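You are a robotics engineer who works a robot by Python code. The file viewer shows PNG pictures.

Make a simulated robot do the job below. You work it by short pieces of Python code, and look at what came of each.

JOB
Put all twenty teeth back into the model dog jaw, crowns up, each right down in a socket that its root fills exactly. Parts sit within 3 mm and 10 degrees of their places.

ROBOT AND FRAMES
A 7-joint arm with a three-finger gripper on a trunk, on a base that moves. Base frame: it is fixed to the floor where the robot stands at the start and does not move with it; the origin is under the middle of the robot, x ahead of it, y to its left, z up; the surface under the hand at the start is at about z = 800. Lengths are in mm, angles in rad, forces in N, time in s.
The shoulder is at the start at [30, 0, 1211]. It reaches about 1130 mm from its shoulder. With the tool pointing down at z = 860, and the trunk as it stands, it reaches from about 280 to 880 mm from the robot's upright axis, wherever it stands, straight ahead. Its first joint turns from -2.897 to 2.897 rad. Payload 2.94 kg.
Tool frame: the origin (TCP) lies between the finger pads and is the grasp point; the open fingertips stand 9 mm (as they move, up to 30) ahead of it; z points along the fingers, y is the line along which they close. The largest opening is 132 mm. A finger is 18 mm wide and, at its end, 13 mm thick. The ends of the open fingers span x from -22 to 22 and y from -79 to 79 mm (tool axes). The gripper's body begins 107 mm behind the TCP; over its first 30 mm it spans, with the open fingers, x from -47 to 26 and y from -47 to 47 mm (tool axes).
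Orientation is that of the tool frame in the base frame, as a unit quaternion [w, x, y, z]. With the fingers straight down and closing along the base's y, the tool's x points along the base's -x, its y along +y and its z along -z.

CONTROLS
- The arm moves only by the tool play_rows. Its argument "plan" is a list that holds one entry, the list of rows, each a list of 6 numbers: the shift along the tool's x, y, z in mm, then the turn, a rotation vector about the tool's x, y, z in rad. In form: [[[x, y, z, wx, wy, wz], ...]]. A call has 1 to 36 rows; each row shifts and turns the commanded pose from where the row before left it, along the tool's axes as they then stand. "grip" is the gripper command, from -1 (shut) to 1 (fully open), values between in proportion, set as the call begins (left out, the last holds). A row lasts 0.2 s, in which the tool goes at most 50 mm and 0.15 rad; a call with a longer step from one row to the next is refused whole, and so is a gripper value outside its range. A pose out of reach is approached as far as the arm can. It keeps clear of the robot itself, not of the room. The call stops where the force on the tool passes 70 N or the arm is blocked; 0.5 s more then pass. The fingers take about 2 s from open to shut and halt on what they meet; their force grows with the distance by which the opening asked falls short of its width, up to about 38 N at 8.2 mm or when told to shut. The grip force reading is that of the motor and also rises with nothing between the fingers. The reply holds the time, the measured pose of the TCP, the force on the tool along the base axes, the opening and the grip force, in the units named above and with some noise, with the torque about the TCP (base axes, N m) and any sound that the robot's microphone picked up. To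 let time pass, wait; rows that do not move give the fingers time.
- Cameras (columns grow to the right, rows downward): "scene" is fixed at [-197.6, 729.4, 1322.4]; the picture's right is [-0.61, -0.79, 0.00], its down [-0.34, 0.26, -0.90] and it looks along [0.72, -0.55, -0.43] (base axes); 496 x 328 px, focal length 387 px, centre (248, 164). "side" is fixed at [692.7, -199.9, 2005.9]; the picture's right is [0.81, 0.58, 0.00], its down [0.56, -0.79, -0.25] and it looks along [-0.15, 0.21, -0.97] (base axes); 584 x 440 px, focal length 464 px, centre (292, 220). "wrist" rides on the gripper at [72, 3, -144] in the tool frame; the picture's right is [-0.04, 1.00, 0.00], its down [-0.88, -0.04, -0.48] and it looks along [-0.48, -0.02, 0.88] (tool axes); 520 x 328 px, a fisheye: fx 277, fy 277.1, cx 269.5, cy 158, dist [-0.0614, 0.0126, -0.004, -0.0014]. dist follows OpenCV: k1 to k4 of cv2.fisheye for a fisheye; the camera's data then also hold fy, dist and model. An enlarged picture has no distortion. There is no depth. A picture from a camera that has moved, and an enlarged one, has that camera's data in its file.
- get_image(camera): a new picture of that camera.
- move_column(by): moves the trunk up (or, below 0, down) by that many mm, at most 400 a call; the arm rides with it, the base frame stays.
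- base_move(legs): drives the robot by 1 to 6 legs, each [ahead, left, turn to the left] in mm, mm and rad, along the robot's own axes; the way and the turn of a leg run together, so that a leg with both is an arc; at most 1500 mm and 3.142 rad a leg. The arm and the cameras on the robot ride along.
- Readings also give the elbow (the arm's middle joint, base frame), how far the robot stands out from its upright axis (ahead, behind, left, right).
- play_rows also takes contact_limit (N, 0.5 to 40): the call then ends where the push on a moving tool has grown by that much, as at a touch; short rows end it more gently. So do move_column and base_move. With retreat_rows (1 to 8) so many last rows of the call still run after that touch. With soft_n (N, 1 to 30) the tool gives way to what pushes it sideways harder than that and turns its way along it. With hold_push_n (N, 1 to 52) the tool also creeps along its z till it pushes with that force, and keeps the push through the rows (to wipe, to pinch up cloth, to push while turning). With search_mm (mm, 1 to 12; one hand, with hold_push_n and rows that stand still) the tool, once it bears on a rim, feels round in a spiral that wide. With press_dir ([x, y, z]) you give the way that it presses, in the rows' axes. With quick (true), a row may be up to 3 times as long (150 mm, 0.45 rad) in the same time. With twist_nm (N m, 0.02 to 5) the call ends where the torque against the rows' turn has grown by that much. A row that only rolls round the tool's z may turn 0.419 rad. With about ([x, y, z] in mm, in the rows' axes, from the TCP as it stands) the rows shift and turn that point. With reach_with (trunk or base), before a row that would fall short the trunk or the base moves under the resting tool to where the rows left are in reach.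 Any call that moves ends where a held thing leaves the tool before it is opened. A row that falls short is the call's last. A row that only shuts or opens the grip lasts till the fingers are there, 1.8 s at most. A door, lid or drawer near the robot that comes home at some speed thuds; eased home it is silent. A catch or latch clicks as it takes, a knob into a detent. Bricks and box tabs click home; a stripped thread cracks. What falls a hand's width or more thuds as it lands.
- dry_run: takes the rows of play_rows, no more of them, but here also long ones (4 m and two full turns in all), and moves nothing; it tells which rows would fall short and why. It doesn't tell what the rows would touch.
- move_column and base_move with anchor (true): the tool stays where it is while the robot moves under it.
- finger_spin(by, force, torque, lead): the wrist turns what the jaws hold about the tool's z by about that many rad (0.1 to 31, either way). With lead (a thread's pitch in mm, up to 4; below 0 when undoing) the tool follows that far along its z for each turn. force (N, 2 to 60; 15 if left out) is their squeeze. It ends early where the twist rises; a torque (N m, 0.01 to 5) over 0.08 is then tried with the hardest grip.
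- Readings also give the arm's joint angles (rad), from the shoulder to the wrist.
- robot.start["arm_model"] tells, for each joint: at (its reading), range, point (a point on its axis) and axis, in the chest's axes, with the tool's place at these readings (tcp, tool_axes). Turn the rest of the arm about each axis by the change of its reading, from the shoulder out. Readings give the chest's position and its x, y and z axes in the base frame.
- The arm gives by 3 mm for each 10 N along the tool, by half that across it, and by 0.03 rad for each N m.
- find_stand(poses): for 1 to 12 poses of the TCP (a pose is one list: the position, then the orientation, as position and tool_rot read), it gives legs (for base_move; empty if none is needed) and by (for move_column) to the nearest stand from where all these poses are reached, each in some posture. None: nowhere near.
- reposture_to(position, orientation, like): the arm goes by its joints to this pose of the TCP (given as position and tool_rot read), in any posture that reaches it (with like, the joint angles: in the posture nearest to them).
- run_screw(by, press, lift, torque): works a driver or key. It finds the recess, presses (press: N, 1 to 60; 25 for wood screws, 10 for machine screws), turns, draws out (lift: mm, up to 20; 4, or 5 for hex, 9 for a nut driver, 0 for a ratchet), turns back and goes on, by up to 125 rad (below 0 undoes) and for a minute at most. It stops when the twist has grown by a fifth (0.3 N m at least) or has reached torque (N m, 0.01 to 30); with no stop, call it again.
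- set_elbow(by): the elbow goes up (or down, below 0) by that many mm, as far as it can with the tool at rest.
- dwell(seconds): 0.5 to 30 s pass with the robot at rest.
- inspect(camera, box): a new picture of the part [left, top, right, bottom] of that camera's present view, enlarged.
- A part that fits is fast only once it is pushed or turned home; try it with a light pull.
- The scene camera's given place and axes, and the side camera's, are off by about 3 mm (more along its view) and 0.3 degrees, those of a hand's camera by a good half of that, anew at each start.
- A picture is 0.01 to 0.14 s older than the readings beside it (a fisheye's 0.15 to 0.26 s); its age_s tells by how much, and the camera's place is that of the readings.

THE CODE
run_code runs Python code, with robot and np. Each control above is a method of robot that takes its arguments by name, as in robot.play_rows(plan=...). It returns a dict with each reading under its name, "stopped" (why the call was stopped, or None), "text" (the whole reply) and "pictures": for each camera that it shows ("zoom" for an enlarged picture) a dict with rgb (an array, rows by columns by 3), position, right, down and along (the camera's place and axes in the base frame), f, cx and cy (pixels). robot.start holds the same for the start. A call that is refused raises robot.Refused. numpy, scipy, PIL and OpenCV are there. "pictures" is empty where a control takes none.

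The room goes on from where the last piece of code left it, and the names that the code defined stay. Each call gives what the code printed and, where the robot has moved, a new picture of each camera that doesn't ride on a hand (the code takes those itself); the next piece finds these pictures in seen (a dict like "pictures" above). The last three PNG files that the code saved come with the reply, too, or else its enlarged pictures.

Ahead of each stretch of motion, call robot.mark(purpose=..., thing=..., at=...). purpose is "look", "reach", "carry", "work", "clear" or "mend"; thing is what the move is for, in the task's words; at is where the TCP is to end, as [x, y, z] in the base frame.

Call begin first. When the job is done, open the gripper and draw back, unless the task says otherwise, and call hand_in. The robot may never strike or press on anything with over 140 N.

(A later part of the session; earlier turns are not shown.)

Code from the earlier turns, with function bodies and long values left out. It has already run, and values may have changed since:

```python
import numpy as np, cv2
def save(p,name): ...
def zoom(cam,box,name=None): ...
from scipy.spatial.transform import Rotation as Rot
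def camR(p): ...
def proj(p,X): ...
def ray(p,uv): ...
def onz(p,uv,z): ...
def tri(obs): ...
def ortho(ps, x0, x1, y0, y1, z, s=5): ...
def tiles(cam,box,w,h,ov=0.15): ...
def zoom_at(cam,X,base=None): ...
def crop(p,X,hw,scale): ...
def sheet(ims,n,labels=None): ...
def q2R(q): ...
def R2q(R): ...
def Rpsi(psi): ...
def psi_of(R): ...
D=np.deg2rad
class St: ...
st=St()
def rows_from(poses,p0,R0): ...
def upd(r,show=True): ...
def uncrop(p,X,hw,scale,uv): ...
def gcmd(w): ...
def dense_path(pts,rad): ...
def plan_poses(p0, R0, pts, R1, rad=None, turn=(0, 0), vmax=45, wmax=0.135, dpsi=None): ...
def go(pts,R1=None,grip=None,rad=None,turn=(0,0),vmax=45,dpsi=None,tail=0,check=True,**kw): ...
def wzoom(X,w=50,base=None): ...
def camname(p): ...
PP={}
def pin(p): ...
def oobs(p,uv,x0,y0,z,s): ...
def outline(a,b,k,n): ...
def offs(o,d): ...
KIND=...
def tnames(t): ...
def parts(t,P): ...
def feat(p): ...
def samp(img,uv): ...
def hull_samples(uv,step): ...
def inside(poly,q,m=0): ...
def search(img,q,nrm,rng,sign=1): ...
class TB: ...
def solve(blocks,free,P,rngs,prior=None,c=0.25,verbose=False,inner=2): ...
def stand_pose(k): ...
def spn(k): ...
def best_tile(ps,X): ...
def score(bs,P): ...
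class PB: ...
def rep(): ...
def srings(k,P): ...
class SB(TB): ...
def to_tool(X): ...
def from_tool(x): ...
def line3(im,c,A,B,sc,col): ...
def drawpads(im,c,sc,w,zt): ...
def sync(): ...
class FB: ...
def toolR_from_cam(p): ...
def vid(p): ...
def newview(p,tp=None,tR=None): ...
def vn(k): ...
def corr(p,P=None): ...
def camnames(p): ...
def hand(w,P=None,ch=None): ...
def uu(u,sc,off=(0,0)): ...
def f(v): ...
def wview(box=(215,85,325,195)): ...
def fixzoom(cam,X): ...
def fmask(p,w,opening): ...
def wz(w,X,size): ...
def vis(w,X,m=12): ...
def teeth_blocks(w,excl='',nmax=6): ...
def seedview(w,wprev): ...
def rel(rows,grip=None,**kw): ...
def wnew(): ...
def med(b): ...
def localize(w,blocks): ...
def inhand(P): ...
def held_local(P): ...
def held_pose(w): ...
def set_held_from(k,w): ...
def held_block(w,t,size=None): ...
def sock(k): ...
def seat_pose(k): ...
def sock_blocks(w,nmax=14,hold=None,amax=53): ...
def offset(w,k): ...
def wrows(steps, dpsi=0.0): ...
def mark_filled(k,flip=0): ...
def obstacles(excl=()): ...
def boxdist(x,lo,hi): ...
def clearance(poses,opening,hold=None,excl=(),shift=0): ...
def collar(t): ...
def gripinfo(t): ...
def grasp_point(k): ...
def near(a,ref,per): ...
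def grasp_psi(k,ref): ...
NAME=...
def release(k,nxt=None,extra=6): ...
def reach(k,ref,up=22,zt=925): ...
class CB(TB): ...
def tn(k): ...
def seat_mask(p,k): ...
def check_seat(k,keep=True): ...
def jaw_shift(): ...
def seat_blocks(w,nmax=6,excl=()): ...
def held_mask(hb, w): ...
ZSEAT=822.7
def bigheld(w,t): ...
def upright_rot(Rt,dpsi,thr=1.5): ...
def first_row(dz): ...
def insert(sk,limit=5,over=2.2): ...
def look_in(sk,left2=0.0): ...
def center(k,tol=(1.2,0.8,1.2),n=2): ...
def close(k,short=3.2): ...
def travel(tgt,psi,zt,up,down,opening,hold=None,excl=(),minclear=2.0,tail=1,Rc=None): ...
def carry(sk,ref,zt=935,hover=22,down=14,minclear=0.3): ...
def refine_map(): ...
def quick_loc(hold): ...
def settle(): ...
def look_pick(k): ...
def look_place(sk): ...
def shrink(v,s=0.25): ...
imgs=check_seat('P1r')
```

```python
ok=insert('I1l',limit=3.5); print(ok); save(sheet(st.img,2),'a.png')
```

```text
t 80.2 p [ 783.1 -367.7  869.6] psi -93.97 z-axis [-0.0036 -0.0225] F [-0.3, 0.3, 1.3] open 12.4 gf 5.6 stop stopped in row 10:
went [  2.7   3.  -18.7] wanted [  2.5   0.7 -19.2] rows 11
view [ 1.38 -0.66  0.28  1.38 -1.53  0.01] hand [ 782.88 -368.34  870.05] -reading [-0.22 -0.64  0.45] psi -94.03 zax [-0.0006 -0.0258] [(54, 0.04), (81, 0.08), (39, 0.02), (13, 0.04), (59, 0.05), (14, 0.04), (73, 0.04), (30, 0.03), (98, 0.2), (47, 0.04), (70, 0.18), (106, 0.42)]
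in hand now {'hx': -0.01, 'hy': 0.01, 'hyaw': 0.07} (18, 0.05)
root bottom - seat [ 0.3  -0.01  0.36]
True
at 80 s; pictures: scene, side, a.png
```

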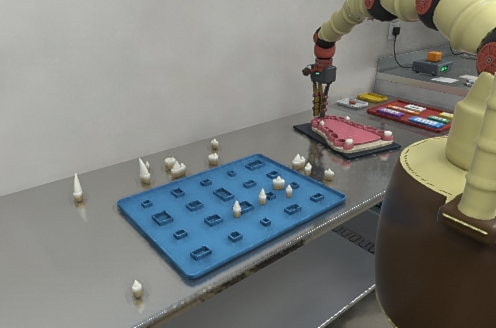

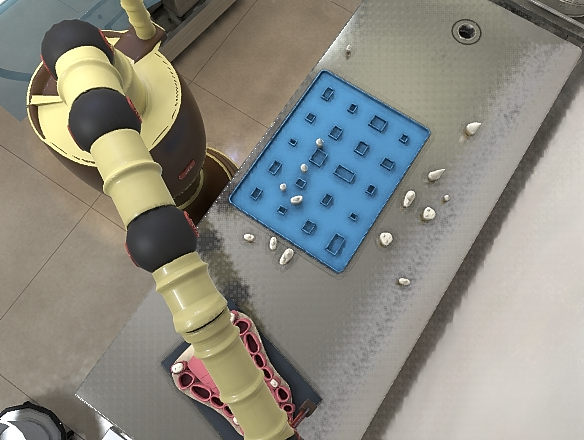

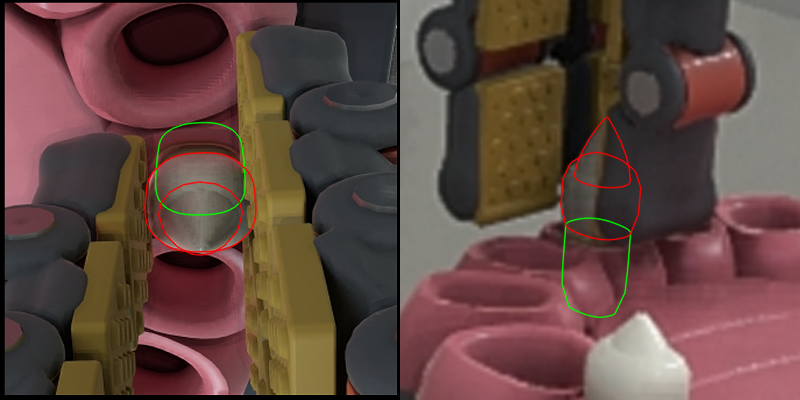

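```python
release('I1l','R'); st.held=None
reach('R',-118); imgs=check_seat('I1l'); jaw_shift(); center('R',(0.9,0.8,1.2)); save(sheet(st.img+imgs,3),'a.png')
```

```text
t 81.2 p [ 782.7 -367.3  869.5] psi -93.97 z-axis [-0.0036 -0.0225] F [0.1, 0.2, -0.4] open 25.9 gf 0.2 stop None
clearance {'I1l': 5.7, 'R': 5.9, 'P': 28.0, 'N': 28.3}
t 86.4 p [810.3 339.2 845.7] psi -117.17 z-axis [ 0.0021 -0.0034] F [-0.7, -0.5, -0.2] open 25.9 gf 0.0 stop None
  rows 21 err [-2.39 -1.04 -1.14] q7 2.457
view [ 2.94 -0.59  0.67 -0.58 -1.81  0.78] hand [811.5  338.04 846.11] -reading [ 1.2  -1.56  0.11] psi -117.31 zax [ 0.0061 -0.0048] [(48, 0.08), (138, 0.06), (70, 0.08), (83, 0.16)]
map shift of R [0.01, 0.02, -1.12] (49, 0.09)
to go (tool) [ 1.86  1.04 -1.11] dpsi -1.12
seat I1l dx 0.2 dy -0.4 z 822.3 dyaw -0.8 tilt 0.0 -0.1 [50, 37]
jaw shift -0.05 0.07 [104, 128, 83, 87, 85, 108]
center by [ 1.64  0.92 -1.11]
t 87.5 p [812.6 341.  847.4] psi -117.17 z-axis [ 0.0021 -0.0034] F [0.0, -0.5, -0.6] open 25.9 gf 0.0 stop None
view [ 3.19  0.63 -0.57  0.35 -1.52 -1.04] hand [812.48 338.81 847.43] -reading [-0.02 -2.09  0.23] psi -117.28 zax [ 0.0045 -0.0047] [(49, 0.08), (137, 0.08), (69, 0.06), (80, 0.15)]
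map shift of R [-0.05, 0.1, 0.45] (48, 0.1)
to go (tool) [0.79 0.42 0.2 ] dpsi -0.70
at 88 s; pictures: scene, side, a.png
```

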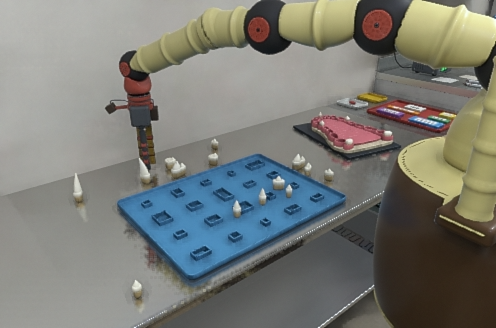

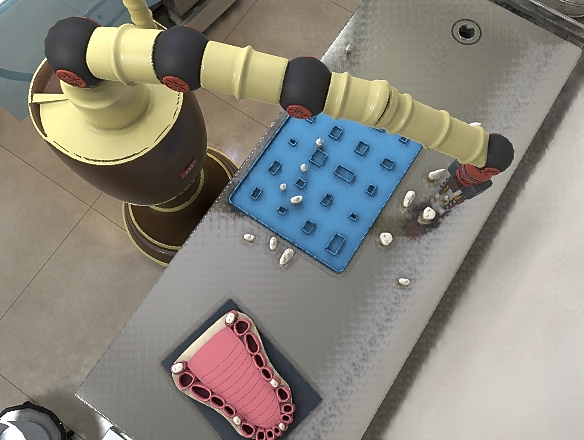

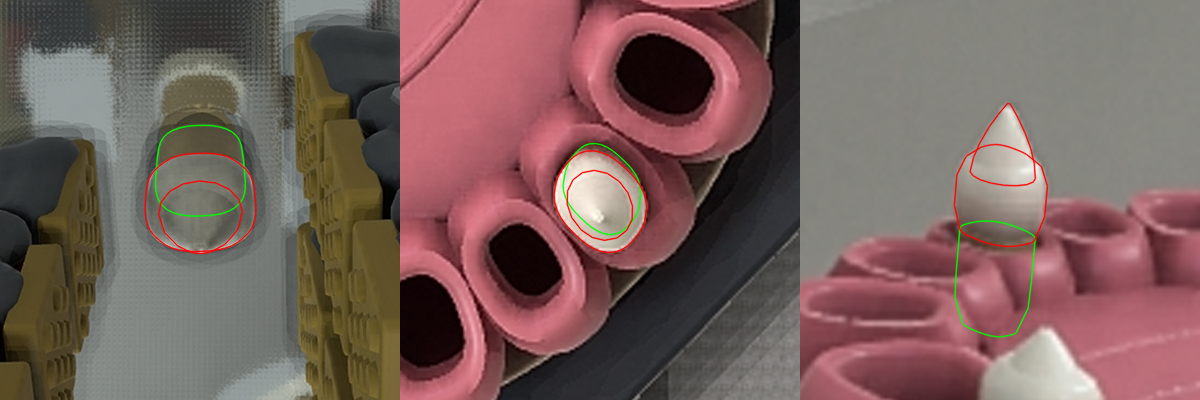

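```python
close('R',short=4.6); save(bigheld(st.w,'I1'),'a.png')
def seat_tool(sk,ref,bias=0.0):
    t=sk[:-1]; per=360 if t in('M1','P4','C') else 180
    Rt,ot=held_local(PP); Rw=Rpsi(0).as_matrix()@Rt; y0=np.rad2deg(np.arctan2(Rw[1,0],Rw[0,0]))
    psi=near(PP[sk+'_yaw']+bias-y0,ref,per); S=sock(sk); S[2]=ZSEAT
    Rc=upright_rot(Rpsi(D(psi)).as_matrix()@Rt,0.0); R1=Rc*Rpsi(D(psi)); return S-R1.apply(ot),R1,psi,Rc
for b in (0,-2,-4,-6):
    tgt,R1,psi,Rc=seat_tool('I1r',-105,b); print(b,round(psi,1),clearance([(tgt+[0,0,15],R1),(tgt,R1)],st.r['opening']))
```

```text
t 89.4 p [812.8 340.7 846.7] psi -117.17 z-axis [-0.0013 -0.0055] F [0.3, -0.1, -0.2] open 12.6 gf 13.3 stop None
view [ 2.46  0.54  0.46  0.2  -1.   -0.41] hand [813.06 338.16 847.39] -reading [ 0.26 -2.54  0.69] psi -117.30 zax [ 0.0006 -0.0072] [(131, 0.08), (49, 0.06), (53, 0.14)]
in hand {'hx': -0.29, 'hy': 0.51, 'hz': 26.49, 'hrx': 1.35, 'hry': 1.02, 'hyaw': 89.01} (30, 0.08)
0 -105.8 {'I1l': 0.0, 'P1r': 62.9}
-2 -107.8 {'I1l': 0.5, 'P1r': 63.2}
-4 -109.8 {'I1l': 1.1, 'P1r': 63.6}
-6 -111.8 {'I1l': 0.8, 'P1r': 64.1}
at 89 s; pictures: scene, side, a.png
```

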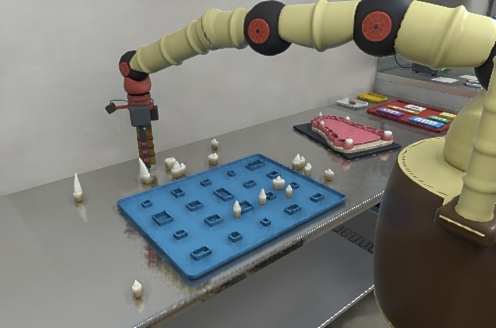

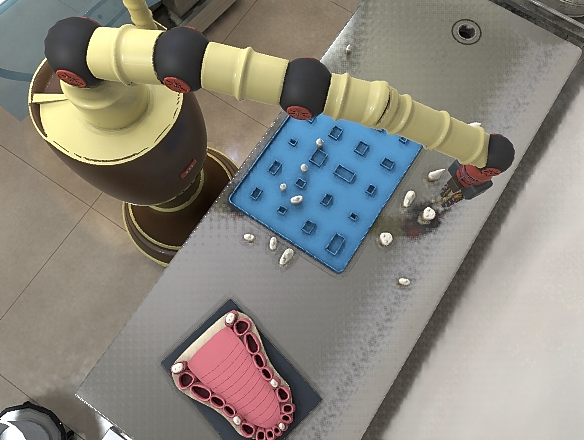

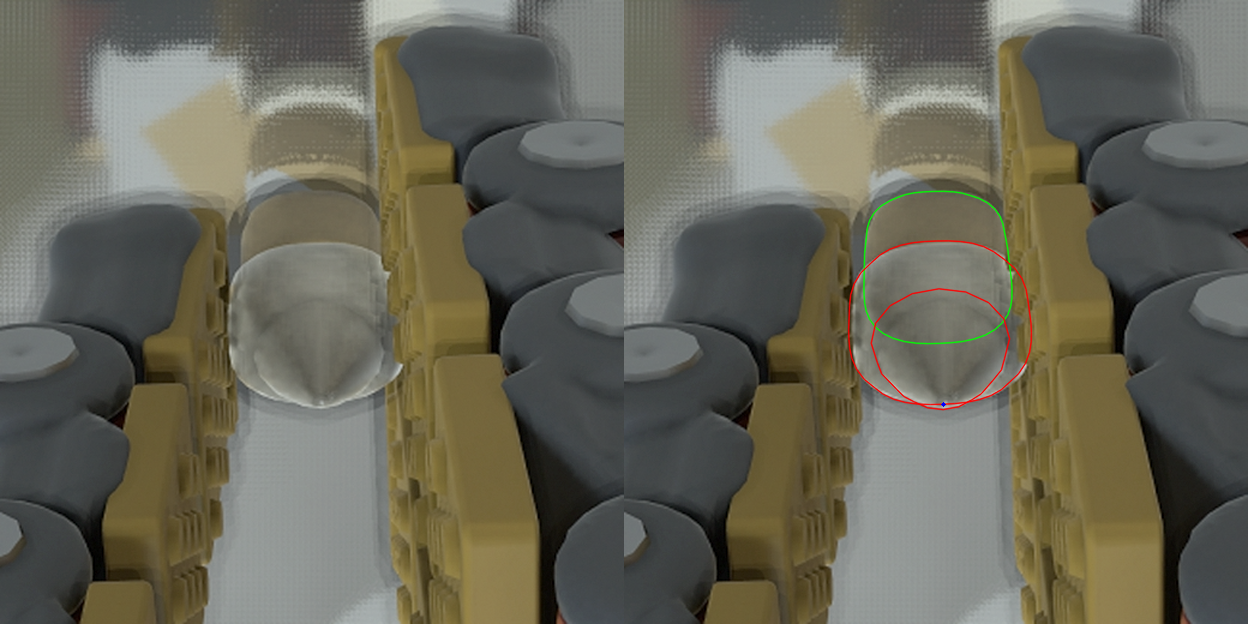

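```python
BIAS={'I1r':-3.5}
def offset(w,k):
    Rt,ot=held_pose(w)(PP); S=sock(k); yaw=np.rad2deg(np.arctan2(Rt[1,0],Rt[0,0])); per=360 if k[:-1] in('M1','P4','C') else 180
    dy=(PP[k+'_yaw']+BIAS.get(k,0)-yaw+per/2)%per-per/2
    print('root bottom',ot.round(2),'to socket',(S-ot).round(2),'tilt deg',np.rad2deg(Rt[:2,2]).round(2),'dyaw %.2f'%dy)
    return S-ot,dy,Rt
def carry(sk,ref,zt=935,hover=23,down=16,minclear=1.5):
    t=sk[:-1]; tgt,R1,psi,Rc=seat_tool(sk,ref,BIAS.get(sk,0))
    cl=clearance([(tgt+[0,0,15],R1),(tgt,R1)],st.r['opening']); print('psi',round(psi,1),'tcp',tgt.round(1),'seated clearance',cl)
    assert not cl or min(cl.values())>0.6
    robot.mark(purpose='carry',thing=NAME[t]+' to its socket',at=[float(v) for v in tgt])
    travel(tgt+[0,0,hover],psi,zt,25,down,st.r['opening'],hold=t,minclear=minclear,tail=0,Rc=Rc)
    return look_place(sk)
st.off=np.array([0.2,-0.8,0.3])
carry('I1r',-105,hover=24); save(sheet(st.img,3),'a.png')
```

```text
psi -109.3 tcp [ 779.1 -383.8  869.7] seated clearance {'I1l': 0.9, 'P1r': 63.5}
clearance {'I1l': 7.3, 'N': 28.7, 'P': 34.1, 'T': 61.5}
t 94.8 p [ 779.4 -381.7  890.5] psi -109.20 z-axis [ 0.0202 -0.0249] F [1.1, -0.1, -0.3] open 12.2 gf 12.5 stop None
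  rows 21 err [ 0.46  1.33 -2.87] q7 1.442
['I3l', 'I2l', 'Cl', 'I1r', 'I3r', 'P2l', 'P3l', 'P4l', 'P3r', 'P4r'] ['I1l', 'P1l', 'M2r']
view [ 1.69 -0.13 -0.2   1.98 -0.59 -1.11] hand [ 779.38 -383.05  890.69] -reading [ 0.08 -1.05  0.19] psi -109.35 zax [ 0.0221 -0.0234] [(58, 0.05), (44, 0.02), (81, 0.08), (21, 0.02), (11, 0.05), (57, 0.06), (71, 0.03), (101, 0.15), (51, 0.04), (76, 0.09), (45, 0.28), (69, 0.16), (99, 0.37)]
in hand {'hx': -0.28, 'hy': 0.62, 'hz': 26.5, 'hrx': 1.32, 'hry': 1.58, 'hyaw': 89.12} (33, 0.07)
root bottom [ 780.65 -383.93  843.73] to socket [ -0.7   -0.99 -22.36] tilt deg [-0.55 -0.58] dyaw -0.07
at 95 s; pictures: scene, side, a.png
```

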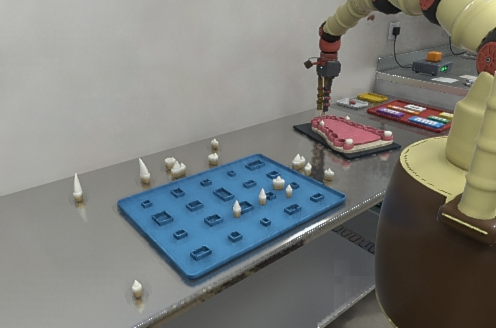

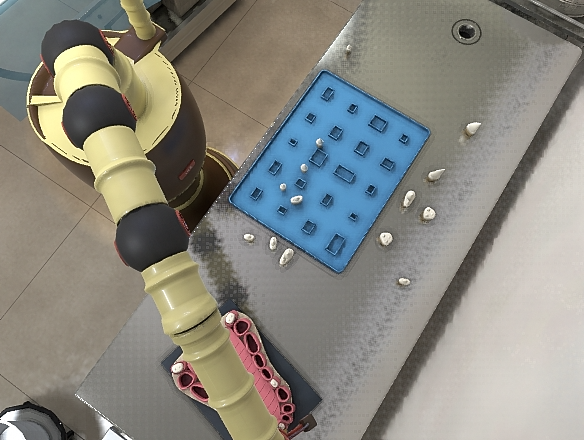

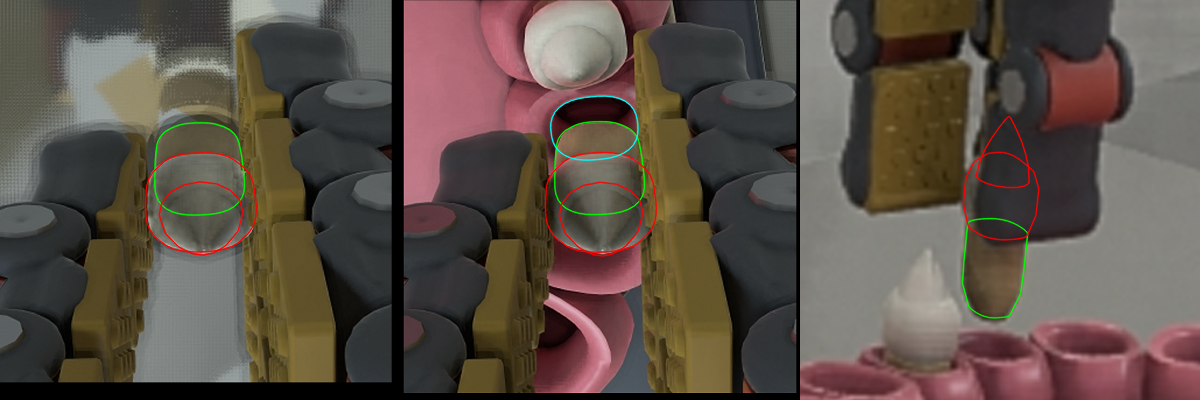

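```python
ok=insert('I1r',limit=4); print(ok); save(sheet(st.img,2),'a.png')
```

```text
t 97.7 p [ 778.2 -383.5  869. ] psi -109.20 z-axis [ 0.023  -0.0254] F [1.9, -1.0, 1.0] open 12.2 gf 13.0 stop None
went [ -1.1  -1.5 -21.5] wanted [ -0.6  -0.8 -21. ] rows 11
view [ 0.83 -0.94 -0.8   1.98 -1.44 -0.12] hand [ 778.35 -383.73  869.09] -reading [ 0.15 -0.23  0.09] psi -109.33 zax [ 0.0248 -0.0256] [(55, 0.04), (42, 0.03), (79, 0.07), (21, 0.03), (15, 0.03), (46, 0.06), (67, 0.05), (74, 0.21), (46, 0.04), (70, 0.15), (101, 0.39)]
in hand now {'hx': -0.05, 'hy': -0.03, 'hyaw': 0.05} (17, 0.1)
root bottom - seat [-0.25  0.18 -0.57]
True
at 98 s; pictures: scene, side, a.png
```

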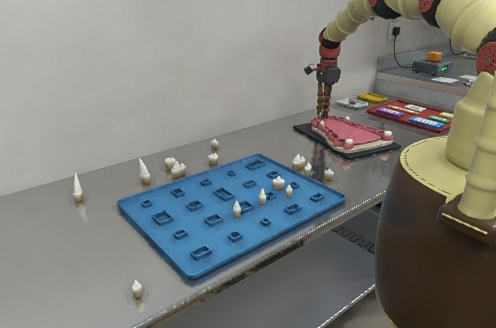

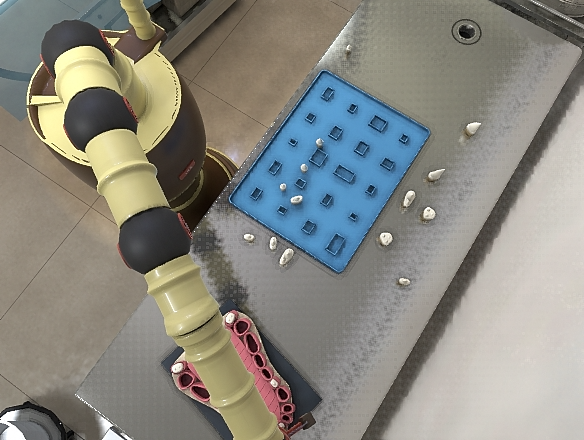

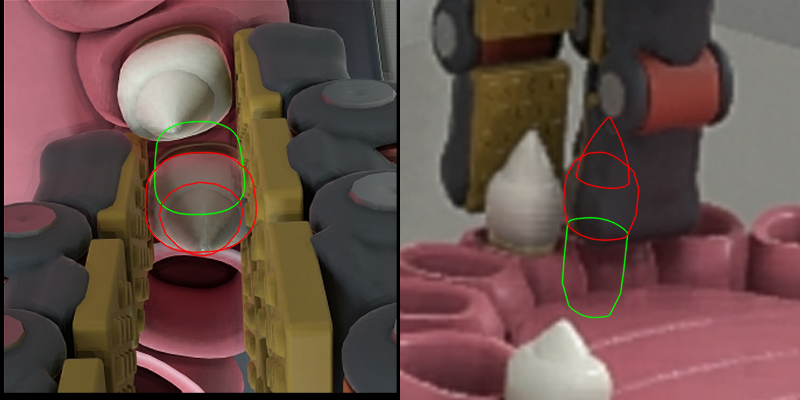

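```python
import io, contextlib
SHORT=dict(I1=4.4,I2=4.0,I3=3.8,P1=3.2,P2=3.2,P3=3.2,P4=3.6,M1=3.8,C=3.6)
def fetch(prev,k,ref,sk,sref,**kw):
    release(prev,k); st.held=None
    reach(k,ref,up=max(22,PP.get(prev[:-1]+'.0h',30)-14)); imgs=check_seat(prev); jaw_shift()
    center(k,(0.9,0.8,1.2) if KIND[k][0]=='I' else (1.5,0.9,1.2)); im0=st.img
    assert med(st.tb[k])[1]<0.2 and np.abs(st.d).max()<2.2
    close(k,short=SHORT[KIND[k]])
    carry(sk,sref,**kw); save(sheet(imgs+im0+st.img,3),'a.png')
fetch('I1r','D',-31,'I2r',-121,hover=24)
```

```text
t 98.8 p [ 778.1 -383.   867.2] psi -109.28 z-axis [ 0.0144 -0.0168] F [-1.0, 0.8, 0.2] open 28.5 gf 0.1 stop None
clearance {'D': 6.0, 'I1r': 6.3, 'I1l': 7.9, 'G': 16.2}
t 103.5 p [440.8 109.6 847.2] psi -32.27 z-axis [ 0.0033 -0.003 ] F [-1.1, -1.0, 0.1] open 28.5 gf 0.1 stop None
  rows 19 err [-0.07 -1.67 -3.73] q7 0.836
view [-0.24  0.43  0.72  0.27 -2.21  0.02] hand [441.52 108.52 848.44] -reading [ 0.92 -1.28  1.14] psi -32.38 zax [ 0.0049 -0.002 ] [(75, 0.08), (99, 0.07), (58, 0.06), (149, 0.07), (72, 0.1)]
map shift of D [-0.01, 0.02, -1.22] (75, 0.08)
to go (tool) [ 1.41  1.29 -2.75] dpsi -1.18
seat I1r dx -0.1 dy 0.3 z 822.4 dyaw -3.8 tilt 0.4 -0.4 [50, 30]
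jaw shift -0.05 0.08 [104, 128, 83, 87, 85, 108]
center by [ 1.23  1.12 -2.75]
t 104.6 p [440.9 111.3 850. ] psi -32.27 z-axis [ 0.0033 -0.003 ] F [-0.6, 1.1, -0.6] open 28.5 gf 0.0 stop None
view [-0.08  1.01 -0.22  0.47 -0.73 -1.83] hand [442.02 110.04 850.61] -reading [ 1.12 -1.26  0.61] psi -32.38 zax [ 0.006  -0.0019] [(75, 0.08), (96, 0.08), (62, 0.05), (146, 0.07), (73, 0.09)]
map shift of D [0.0, -0.01, 0.05] (75, 0.08)
to go (tool) [ 1.04 -0.27 -0.57] dpsi -1.14
t 106.6 p [440.4 111.3 850.2] psi -32.30 z-axis [ 0.0022 -0.0069] F [-0.2, -0.1, -0.2] open 16.6 gf 14.8 stop None
view [ 0.04  0.85  0.6   0.13 -1.63 -0.07] hand [441.53 110.11 850.79] -reading [ 1.13 -1.19  0.59] psi -32.38 zax [ 0.0042 -0.0039] [(99, 0.07), (40, 0.07), (146, 0.07), (70, 0.08), (0, None)]
in hand {'hx': 0.11, 'hy': -0.11, 'hz': 25.7, 'hrx': 0.35, 'hry': 0.85, 'hyaw': -90.69} (53, 0.04)
psi -121.4 tcp [ 772.3 -401.4  868.9] seated clearance {'I1r': 3.2, 'I1l': 13.2, 'P1r': 50.8}
clearance {'I1r': 7.8, 'G': 15.7, 'I1l': 19.3, 'P1l': 33.4}
t 111.5 p [ 771.3 -399.6  892.7] psi -121.33 z-axis [0.0052 0.0029] F [0.8, 0.2, -0.7] open 15.7 gf 13.1 stop None
  rows 18 err [-0.15  0.64  0.45] q7 1.616
['I2l', 'I3l', 'Cl', 'I2r', 'P2l', 'P3l', 'P4l', 'P4r', 'M1l'] ['I1l', 'I1r', 'P1l', 'M2r']
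view [ 1.33 -0.4   0.11  0.32 -2.79 -0.89] hand [ 771.66 -399.19  892.75] -reading [ 0.56 -0.39  0.05] psi -121.37 zax [0.0085 0.0035] [(47, 0.04), (58, 0.04), (78, 0.07), (19, 0.04), (48, 0.11), (66, 0.05), (90, 0.14), (28, 0.11), (74, 0.09), (50, 0.14), (49, 0.18), (69, 0.17), (97, 0.38)]
in hand {'hx': -0.25, 'hy': 0.17, 'hz': 25.73, 'hrx': 0.38, 'hry': 1.12, 'hyaw': -90.78} (48, 0.09)
root bottom [ 772.16 -398.92  846.53] to socket [  0.13  -2.03 -25.17] tilt deg [-0.75 -1.35] dyaw 0.08
at 112 s; pictures: scene, side, a.png
```

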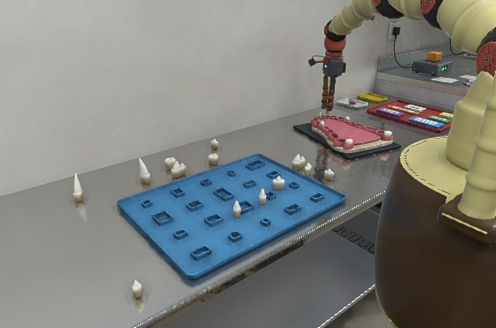

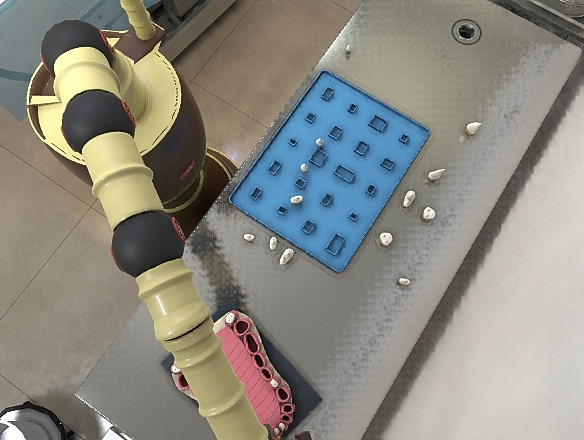

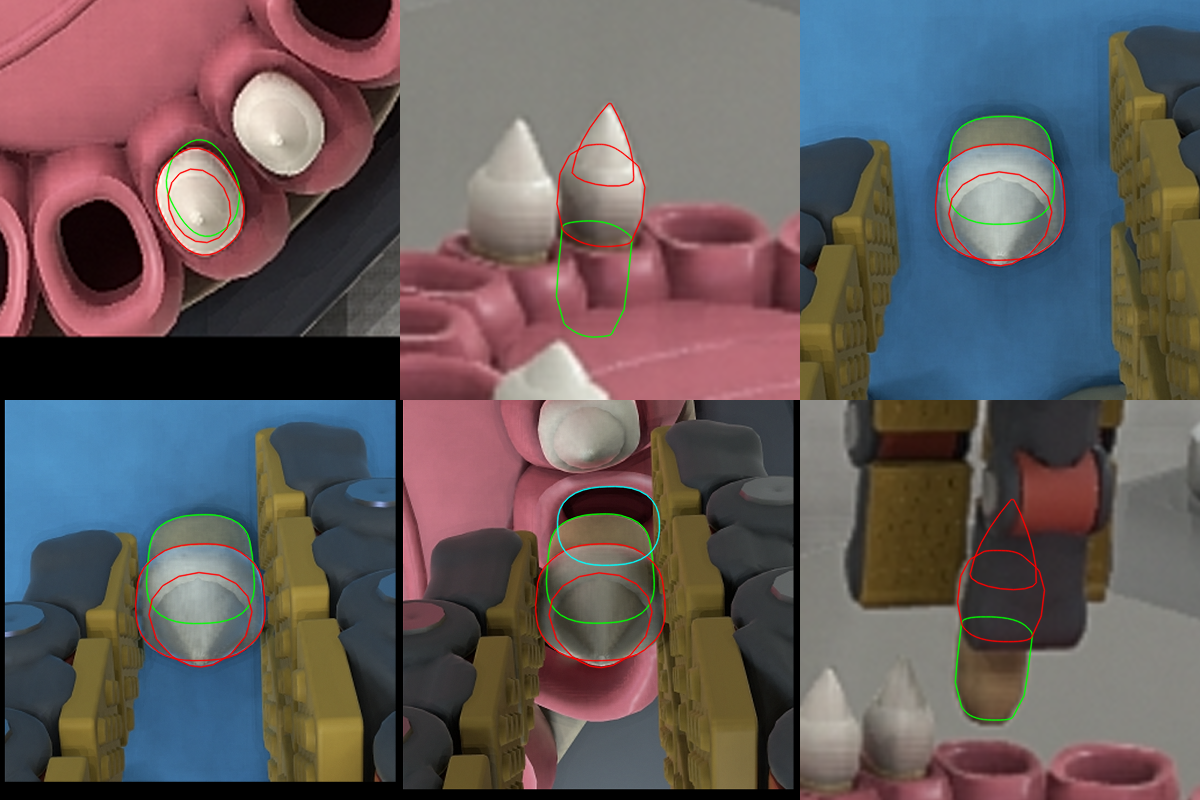

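```python
_insert=insert
def insert(sk,limit=4,over=1.8):
    ok=_insert(sk,limit,over); st.zb=0.0 if st.r['stopped'] else 1.8; st.inimg=st.img; print('seated',ok); return ok
def reach(k,ref,up=22,zt=925):
    psi=grasp_psi(k,ref); g=grasp_point(k)
    robot.mark(purpose='reach',thing=NAME[KIND[k]],at=[float(v) for v in g])
    travel(g+[0,0,0.6+getattr(st,'zb',0)],psi,max(zt,st.p[2]+up+25),up,max(24,PP.get(KIND[k]+'.0h',30)-12),st.r['opening'],minclear=1.5,tail=0)
    return look_pick(k)
def step(prev,k,ref,sk,sref,**kw):
    ok=insert(prev); save(sheet(st.img,2),'b.png')
    if ok: fetch(prev,k,ref,sk,sref,**kw)
step('I2r','J',12,'I2l',-78,hover=24)
```

```text
t 114.5 p [ 772.  -399.6  866.8] psi -121.28 z-axis [-0.0118 -0.0158] F [-0.9, 0.2, 2.9] open 15.7 gf 12.1 stop None
went [  0.9  -0.8 -25.9] wanted [  0.1  -1.8 -23.8] rows 11
view [ 0.86 -1.56 -0.5   1.   -3.9  -0.33] hand [ 772.15 -400.36  868.07] -reading [ 0.15 -0.76  1.27] psi -121.40 zax [-0.0085 -0.0171] [(45, 0.04), (56, 0.04), (77, 0.1), (23, 0.08), (39, 0.1), (62, 0.07), (83, 0.14), (50, 0.11), (35, 0.18), (71, 0.16), (98, 0.33)]
in hand now {'hx': -0.05, 'hy': -0.02, 'hyaw': -0.14} (29, 0.11)
root bottom - seat [-0.47 -0.12 -0.85]
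seated False
at 115 s; pictures: scene, side, b.png
```

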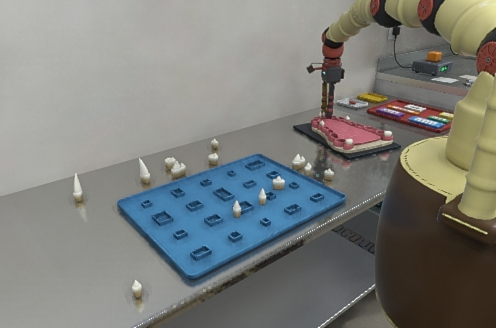

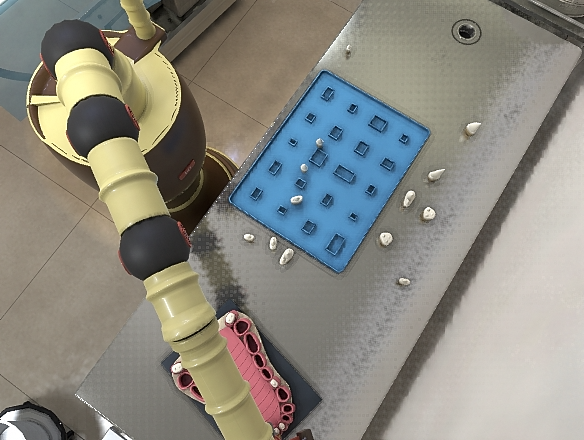

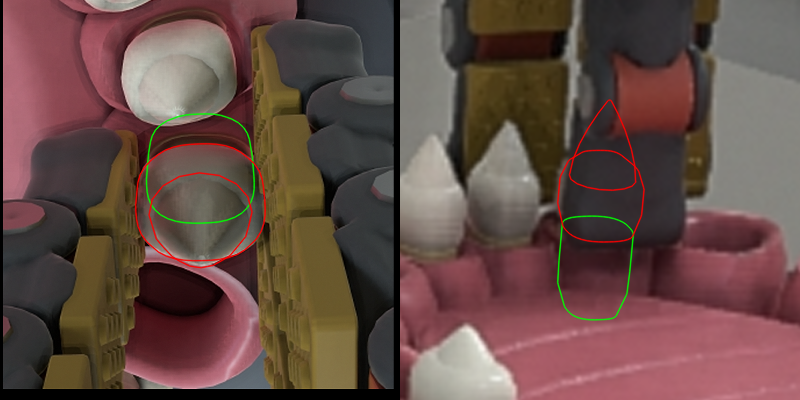

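```python
def insert(sk,limit=4,over=1.8):
    _insert(sk,limit,over); ok=(-3.5<st.left2<1.8) and -2<st.left<1.2
    st.zb=0.0 if st.r['stopped'] else 1.5; print('seated',ok); return ok
fetch('I2r','J',12,'I2l',-78,hover=24)
```

```text
t 115.6 p [ 771.2 -400.3  865.4] psi -121.28 z-axis [-0.0046 -0.0164] F [0.0, -0.6, -0.7] open 28.8 gf 0.0 stop None
clearance {'J': 6.1, 'I2r': 6.2, 'I1r': 8.8, 'I1l': 18.0}
t 122.4 p [350.2 568.5 847.9] psi 12.06 z-axis [-0.006  -0.0006] F [0.1, 0.6, -0.2] open 28.8 gf 0.1 stop None
  rows 28 err [ 2.88  1.48 -1.38] q7 0.845
view [-1.83  0.37  0.31  0.24  0.91  0.11] hand [351.42 565.45 848.12] -reading [ 1.32 -3.15  0.32] psi 11.98 zax [-0.0045 -0.0036] [(69, 0.11)]
map shift of J [-0.01, 0.04, -2.13] (68, 0.1)
to go (tool) [3.17 1.52 0.91] dpsi -1.96
seat I2r dx -0.1 dy -0.1 z 823.1 dyaw -3.0 tilt -0.2 0.2 [52, 38]
jaw shift -0.06 0.08 [104, 128, 83, 87, 85, 108]
center by [2.95 1.41 0.91]
t 123.7 p [347.  568.1 847.1] psi 10.21 z-axis [-0.0054 -0.0065] F [0.7, -0.1, 0.2] open 28.8 gf 0.2 stop None
view [-1.01 -0.03  0.13  0.    0.5   0.04] hand [348.42 566.18 847.14] -reading [ 1.82 -2.02  0.54] psi 10.09 zax [-0.0077 -0.0084] [(71, 0.07)]
map shift of J [-0.0, 0.01, -0.25] (71, 0.08)
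to go (tool) [ 0.39  0.18 -0.09] dpsi -0.32
t 125.8 p [347.  568.1 846.6] psi 10.21 z-axis [-0.004  -0.0004] F [-0.4, -0.6, 0.1] open 16.4 gf 13.9 stop None
in hand {'hx': 0.47, 'hy': -0.1, 'hz': 26.19, 'hrx': -0.6, 'hry': -0.35, 'hyaw': -89.88} (46, 0.06)
psi -78.6 tcp [ 781.9 -351.9  869.4] seated clearance {'I1l': 3.3, 'I1r': 13.0, 'I2r': 29.2, 'P1l': 51.9}
clearance {'I1l': 7.7, 'I1r': 19.5, 'I2r': 33.7, 'P1l': 48.0}
t 132.4 p [ 775.3 -350.3  897.7] psi -78.97 z-axis [-0.0051 -0.0062] F [0.9, 0.1, -1.0] open 16.4 gf 13.7 stop None
  rows 27 err [-5.17 -0.43  4.75] q7 0.944
['Cl', 'I3l', 'I2l', 'P2l', 'P3l', 'P2r', 'P3r', 'P4r', 'M1r'] ['P1l', 'I1r', 'I2r', 'P1r']
view [ 1.03  0.    0.37  0.15 -0.49 -1.29] hand [ 777.22 -350.88  897.52] -reading [ 1.72 -0.28  0.12] psi -79.09 zax [-0.0025 -0.0052] [(83, 0.08), (53, 0.06), (17, 0.04), (65, 0.04), (84, 0.03), (41, 0.03), (57, 0.03), (91, 0.09), (65, 0.16), (68, 0.17), (40, 0.2), (30, 0.18), (44, 0.21)]
in hand {'hx': 0.45, 'hy': -0.07, 'hz': 26.2, 'hrx': -0.55, 'hry': 0.49, 'hyaw': -89.75} (43, 0.09)
root bottom [ 777.1  -350.48  850.82] to socket [  4.82  -1.02 -29.45] tilt deg [-0.3  -0.29] dyaw 0.32
at 133 s; pictures: scene, side, a.png
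```

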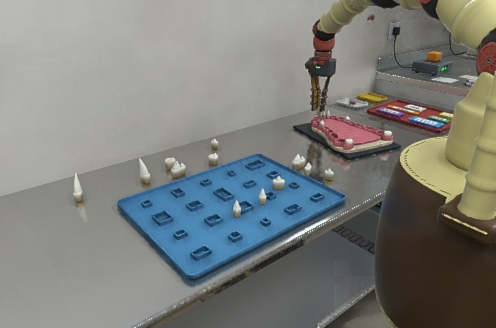

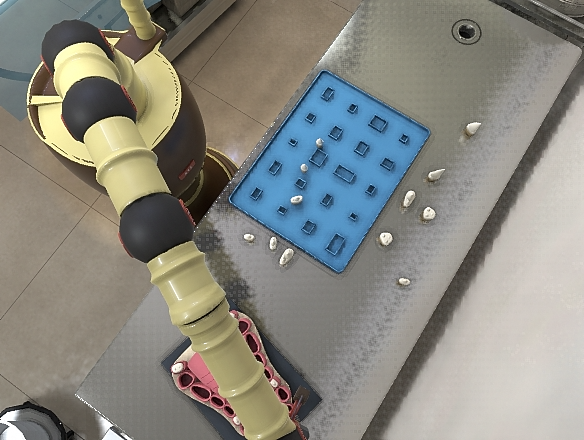

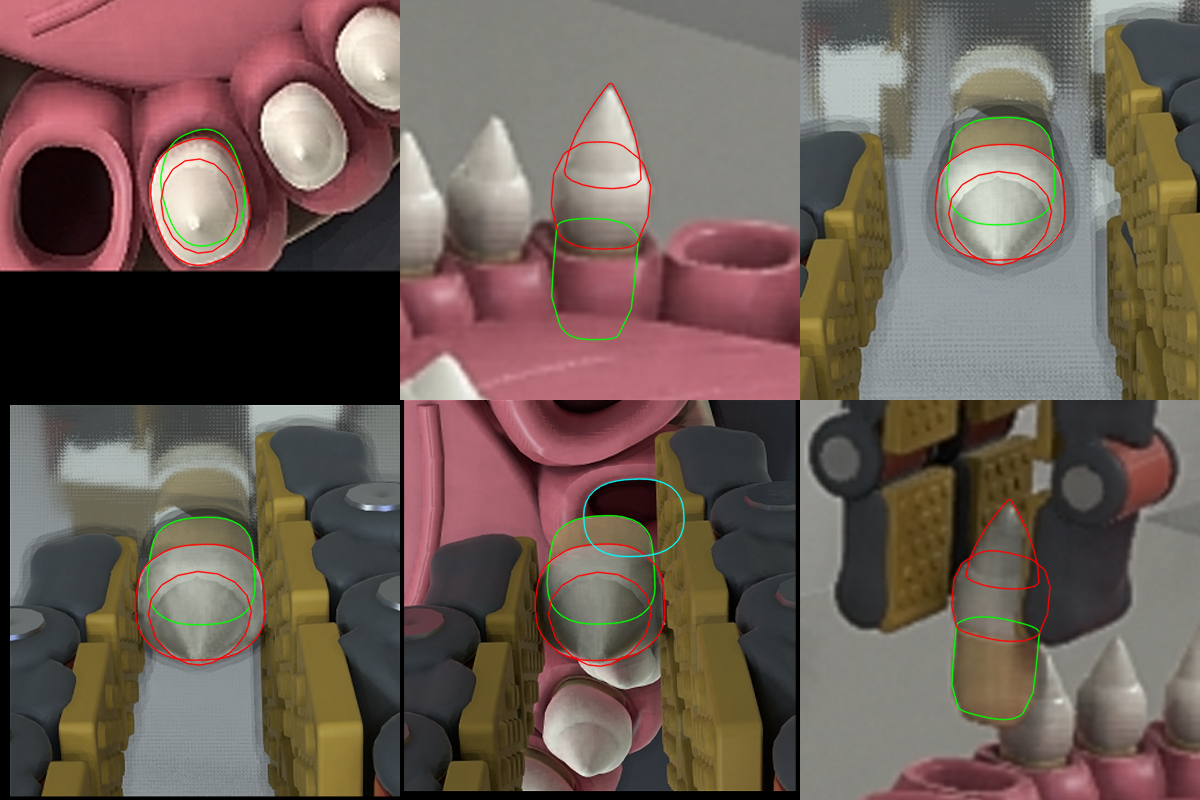

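```python
st.Pk=np.eye(3)*0.004**2
def sync(): st.cp=st.p.copy()
def skew(v): return np.array([[0,-v[2],v[1]],[v[2],0,-v[0]],[-v[1],v[0],0]])
def kal(dp,e):
    H=np.vstack([-skew(dp),np.eye(3)]); z=np.r_[e,(st.R*st.cR.inv()).as_rotvec()]; Rn=np.diag([1.5**2]*3+[0.004**2]*3)
    K=st.Pk@H.T@np.linalg.inv(H@st.Pk@H.T+Rn); d=K@z; st.Pk=(np.eye(3)-K@H)@st.Pk+np.eye(3)*0.0008**2
    st.cR=Rot.from_rotvec(d)*st.cR; print('  orientation fix mrad',(d*1e3).round(1))
_travel=travel
def travel(*a,**kw):
    p0=st.p.copy(); r=_travel(*a,**kw); kal(st.cp-p0,st.p-st.cp); return r
kal(np.array([434.,-918,46]),np.array([-5.17,-0.43,4.75]))
step('I2l','E',-97,'I3r',-147,hover=24)
```

```text
orientation fix mrad [-5.2  1.4 -4.5]
t 136.2 p [ 781.9 -350.7  868.8] psi -78.97 z-axis [-0.0054 -0.0034] F [-0.3, -0.6, 1.2] open 16.4 gf 14.5 stop stopped in row 13:
went [  6.4  -0.1 -28.6] wanted [  4.6  -1.  -28.1] rows 13
view [ 0.49 -1.1   1.22  0.66 -1.96  0.57] hand [ 782.47 -351.63  869.8 ] -reading [ 0.57 -0.93  1.  ] psi -79.10 zax [-0.0032 -0.0047] [(82, 0.08), (51, 0.03), (64, 0.04), (81, 0.03), (28, 0.03), (50, 0.04), (84, 0.13), (70, 0.18), (49, 0.17)]
in hand now {'hx': 0.01, 'hy': -0.02, 'hyaw': 0.05} (31, 0.1)
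root bottom - seat [0.37 0.28 0.39]
seated True
t 137.1 p [ 782.  -350.7  868.5] psi -78.88 z-axis [-0.0054 -0.0034] F [-0.2, 0.7, 0.5] open 31.8 gf 0.1 stop None
clearance {'I2l': 6.1, 'E': 6.2, 'I1l': 7.2, 'I1r': 16.7}
t 142.1 p [456.5 187.5 852.8] psi -95.43 z-axis [-0.0046 -0.0069] F [0.4, 0.4, 0.4] open 31.8 gf 0.1 stop None
  rows 19 err [ 1.81 -0.4   1.3 ] q7 2.084
  orientation fix mrad [-1.1  2.4 -0.8]
view [ 1.71  0.35  0.31  0.31 -0.89 -0.08] hand [456.64 186.06 851.84] -reading [ 0.24 -1.74 -0.96] psi -95.49 zax [-0.0027 -0.0045] [(90, 0.06), (0, None)]
map shift of E [-0.01, 0.0, -0.47] (90, 0.06)
to go (tool) [ 0.67 -0.46  0.66] dpsi -0.33
seat I2l dx 0.4 dy -0.1 z 822.5 dyaw 0.0 tilt -0.1 -0.2 [59, 34]
jaw shift -0.05 0.08 [104, 128, 83, 87, 85, 108]
t 143.8 p [456.1 186.9 851.5] psi -95.27 z-axis [-0.0059 -0.0054] F [-1.1, 0.3, -0.4] open 19.2 gf 11.5 stop None
in hand {'hx': 0.38, 'hy': -0.13, 'hz': 26.94, 'hrx': 0.32, 'hry': 0.7, 'hyaw': -90.02} (67, 0.06)
psi -150.0 tcp [ 756.3 -416.1  870.1] seated clearance {'I2r': 5.1, 'I1r': 20.3, 'I1l': 30.7, 'P1r': 40.0}
clearance {'I2r': 8.4, 'I1r': 25.2, 'P1l': 31.7, 'I1l': 35.4}
t 148.8 p [ 754.7 -413.5  893.8] psi -149.87 z-axis [-0.0014 -0.0025] F [0.0, 0.4, -0.7] open 19.2 gf 11.5 stop None
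  rows 19 err [-0.71  1.16 -0.67] q7 2.098
  orientation fix mrad [-0.2  0.6  0.2]
['I3l', 'I3r', 'Cl', 'Cr', 'P2l', 'P3l', 'P4l'] ['I1l', 'I1r', 'I2l', 'I2r', 'P1l', 'M2l']
view [ 1.78 -1.77 -0.89 -0.72 -0.73  0.05] hand [ 755.16 -414.31  894.78] -reading [ 0.16 -0.81  0.88] psi -149.99 zax [-0.0002 -0.0042] [(55, 0.05), (28, 0.03), (70, 0.08), (16, 0.08), (40, 0.06), (55, 0.05), (70, 0.1), (50, 0.07), (50, 0.15), (61, 0.28), (58, 0.21), (68, 0.22), (105, 0.27)]
in hand {'hx': 0.34, 'hy': -0.11, 'hz': 26.96, 'hrx': 0.28, 'hry': 0.82, 'hyaw': -89.91} (63, 0.12)
root bottom [ 755.59 -414.01  847.32] to socket [  1.15  -1.57 -25.95] tilt deg [-0.56 -0.42] dyaw -0.15
at 149 s; pictures: scene, side, b.png, a.png
```

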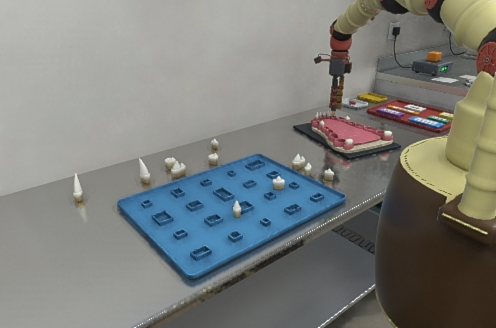

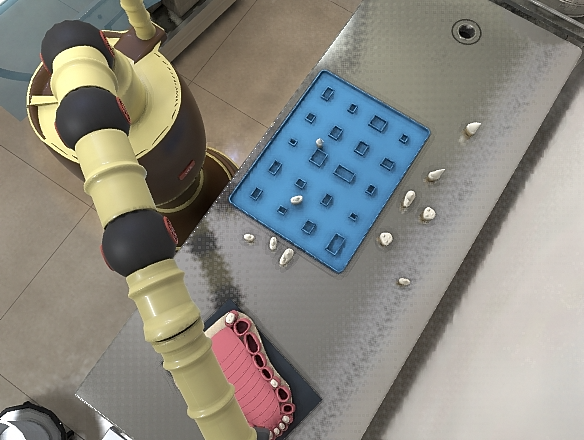

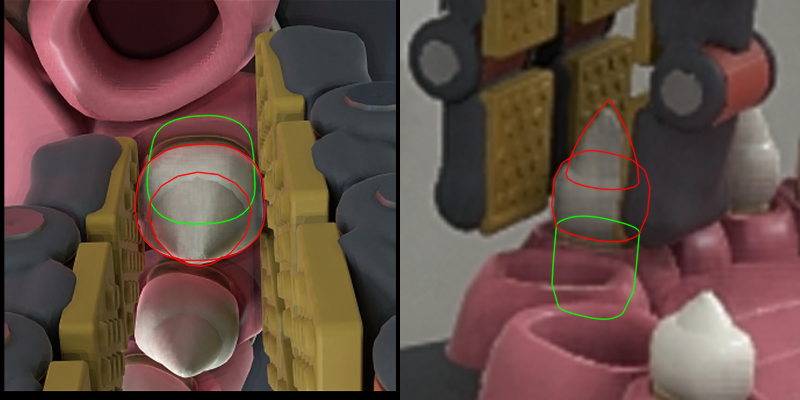

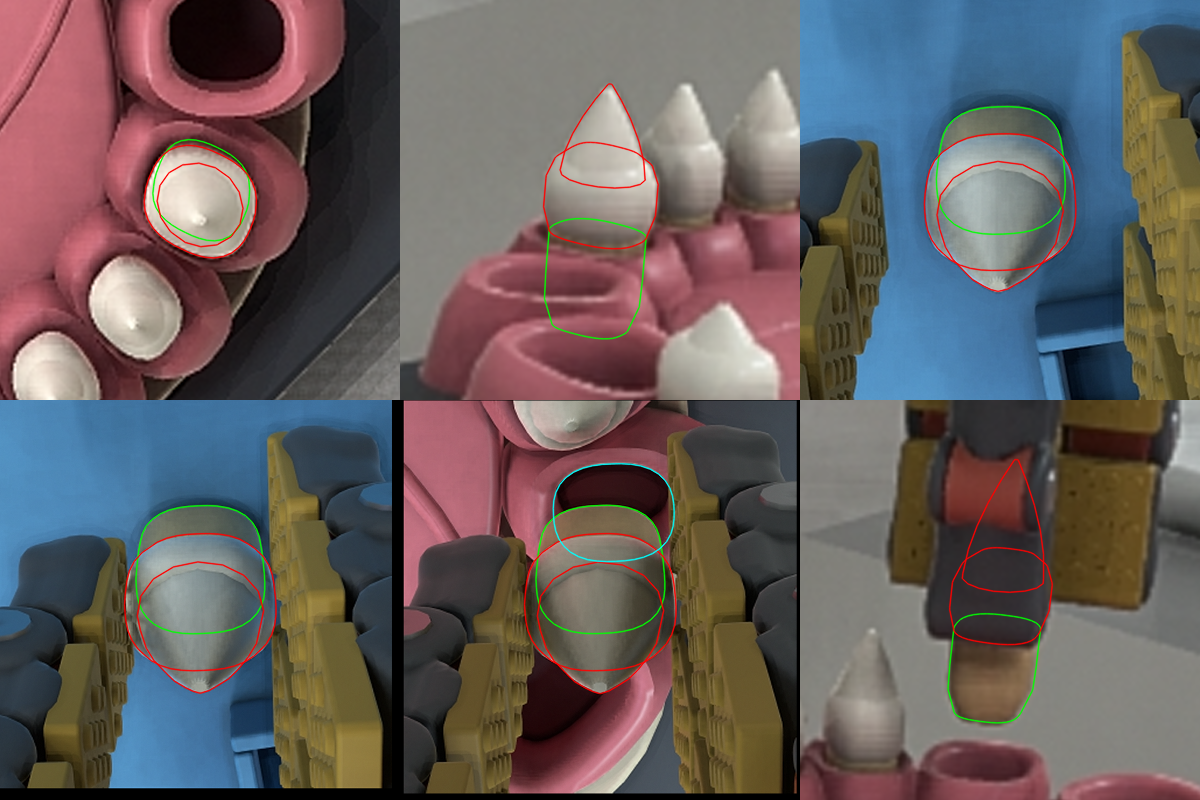

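```python
step('I3r','F',-79,'I3l',-52,hover=23)
```

```text
t 151.9 p [ 755.8 -415.6  867.6] psi -149.87 z-axis [-0.0009 -0.0044] F [0.9, -0.7, 1.5] open 19.2 gf 11.3 stop None
went [  0.8  -2.1 -26.3] wanted [  1.   -1.4 -24.6] rows 12
view [ 1.62  0.02 -0.14  0.19 -0.75  0.44] hand [ 756.14 -415.42  869.27] -reading [0.34 0.18 1.67] psi -149.98 zax [ 0.0009 -0.0058] [(52, 0.05), (68, 0.09), (37, 0.07), (30, 0.04), (51, 0.06), (64, 0.06), (50, 0.06), (50, 0.17), (61, 0.22), (48, 0.18), (70, 0.16), (108, 0.25)]
in hand now {'hx': -0.05, 'hy': -0.02, 'hyaw': 0.04} (39, 0.11)
root bottom - seat [-0.17  0.37 -0.89]
seated True
t 152.9 p [ 756.  -415.7  867.4] psi -149.87 z-axis [-0.0028 -0.0049] F [0.1, 0.3, -0.3] open 31.3 gf 0.0 stop None
clearance {'I3r': 5.0, 'F': 6.0, 'I2r': 7.6, 'I1r': 20.5}
t 158.3 p [447.2 275.5 852.2] psi -79.61 z-axis [0.0013 0.0015] F [1.0, 0.2, 1.1] open 31.3 gf 0.0 stop None
  rows 21 err [-0.46  2.02 -0.81] q7 1.972
  orientation fix mrad [-0.1 -0.5 -0.4]
view [ 2.5   0.95  0.11  0.49 -2.58  2.46] hand [448.6  273.1  853.47] -reading [ 1.4  -2.6   1.27] psi -79.61 zax [0.0045 0.0003] [(90, 0.08), (166, 0.1)]
map shift of F [-0.01, 0.04, -1.56] (91, 0.09)
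to go (tool) [-0.62 -0.55  2.29] dpsi -1.37
seat I3r dx -0.1 dy 0.5 z 822.6 dyaw 1.3 tilt -0.1 0.0 [50, 54]
jaw shift -0.05 0.08 [104, 128, 83, 87, 85, 108]
center by [-0.43 -0.38  2.29]
t 159.4 p [447.2 274.4 850.7] psi -79.61 z-axis [0.0028 0.0003] F [0.0, -0.9, 0.7] open 31.3 gf 0.1 stop None
view [ 1.92  0.89 -0.36  0.88 -1.78 -0.38] hand [448.56 272.34 851.15] -reading [ 1.26 -2.16  0.35] psi -79.60 zax [ 0.0048 -0.0009] [(90, 0.07), (162, 0.09)]
map shift of F [-0.02, 0.01, 0.27] (90, 0.06)
to go (tool) [ 0.13 -0.38 -0.03] dpsi -1.11
t 161.3 p [447.4 274.3 850.1] psi -79.61 z-axis [0.0028 0.0003] F [0.5, 0.2, 0.0] open 19.1 gf 11.6 stop None
in hand {'hx': -0.07, 'hy': -0.14, 'hz': 26.25, 'hrx': 0.3, 'hry': 0.43, 'hyaw': -90.55} (65, 0.06)
psi -52.0 tcp [ 773.2 -332.   869.5] seated clearance {'I2l': 4.5, 'I1l': 19.6, 'I1r': 30.0, 'I2r': 40.0}
clearance {'I2l': 8.2, 'I1l': 24.9, 'I1r': 34.0, 'I2r': 43.3}
t 166.5 p [ 771.8 -330.4  892.5] psi -51.95 z-axis [-0.0018 -0.0036] F [0.1, -0.1, -1.1] open 19.1 gf 11.4 stop None
  rows 20 err [-0.29 -0.41  0.61] q7 0.489
  orientation fix mrad [-0.7  0.4 -0.2]
['Cl', 'P2l', 'I3l', 'Cr', 'P2r', 'P3r', 'P4r', 'M1r'] ['P1l', 'P1r']
view [ 1.11 -0.51 -0.49  1.15 -2.16 -0.76] hand [ 771.56 -331.6   893.53] -reading [-0.24 -1.1   1.43] psi -52.07 zax [ 0.0015 -0.0016] [(82, 0.07), (72, 0.03), (28, 0.05), (60, 0.05), (46, 0.02), (65, 0.03), (108, 0.08), (50, 0.15), (67, 0.17), (62, 0.21)]
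in hand {'hx': -0.22, 'hy': -0.13, 'hz': 26.26, 'hrx': 0.31, 'hry': 1.46, 'hyaw': -90.52} (50, 0.08)
root bottom [ 771.26 -331.58  846.78] to socket [  1.69  -0.51 -25.42] tilt deg [ 1.05 -0.87] dyaw 0.07
at 167 s; pictures: scene, side, b.png, a.png
```

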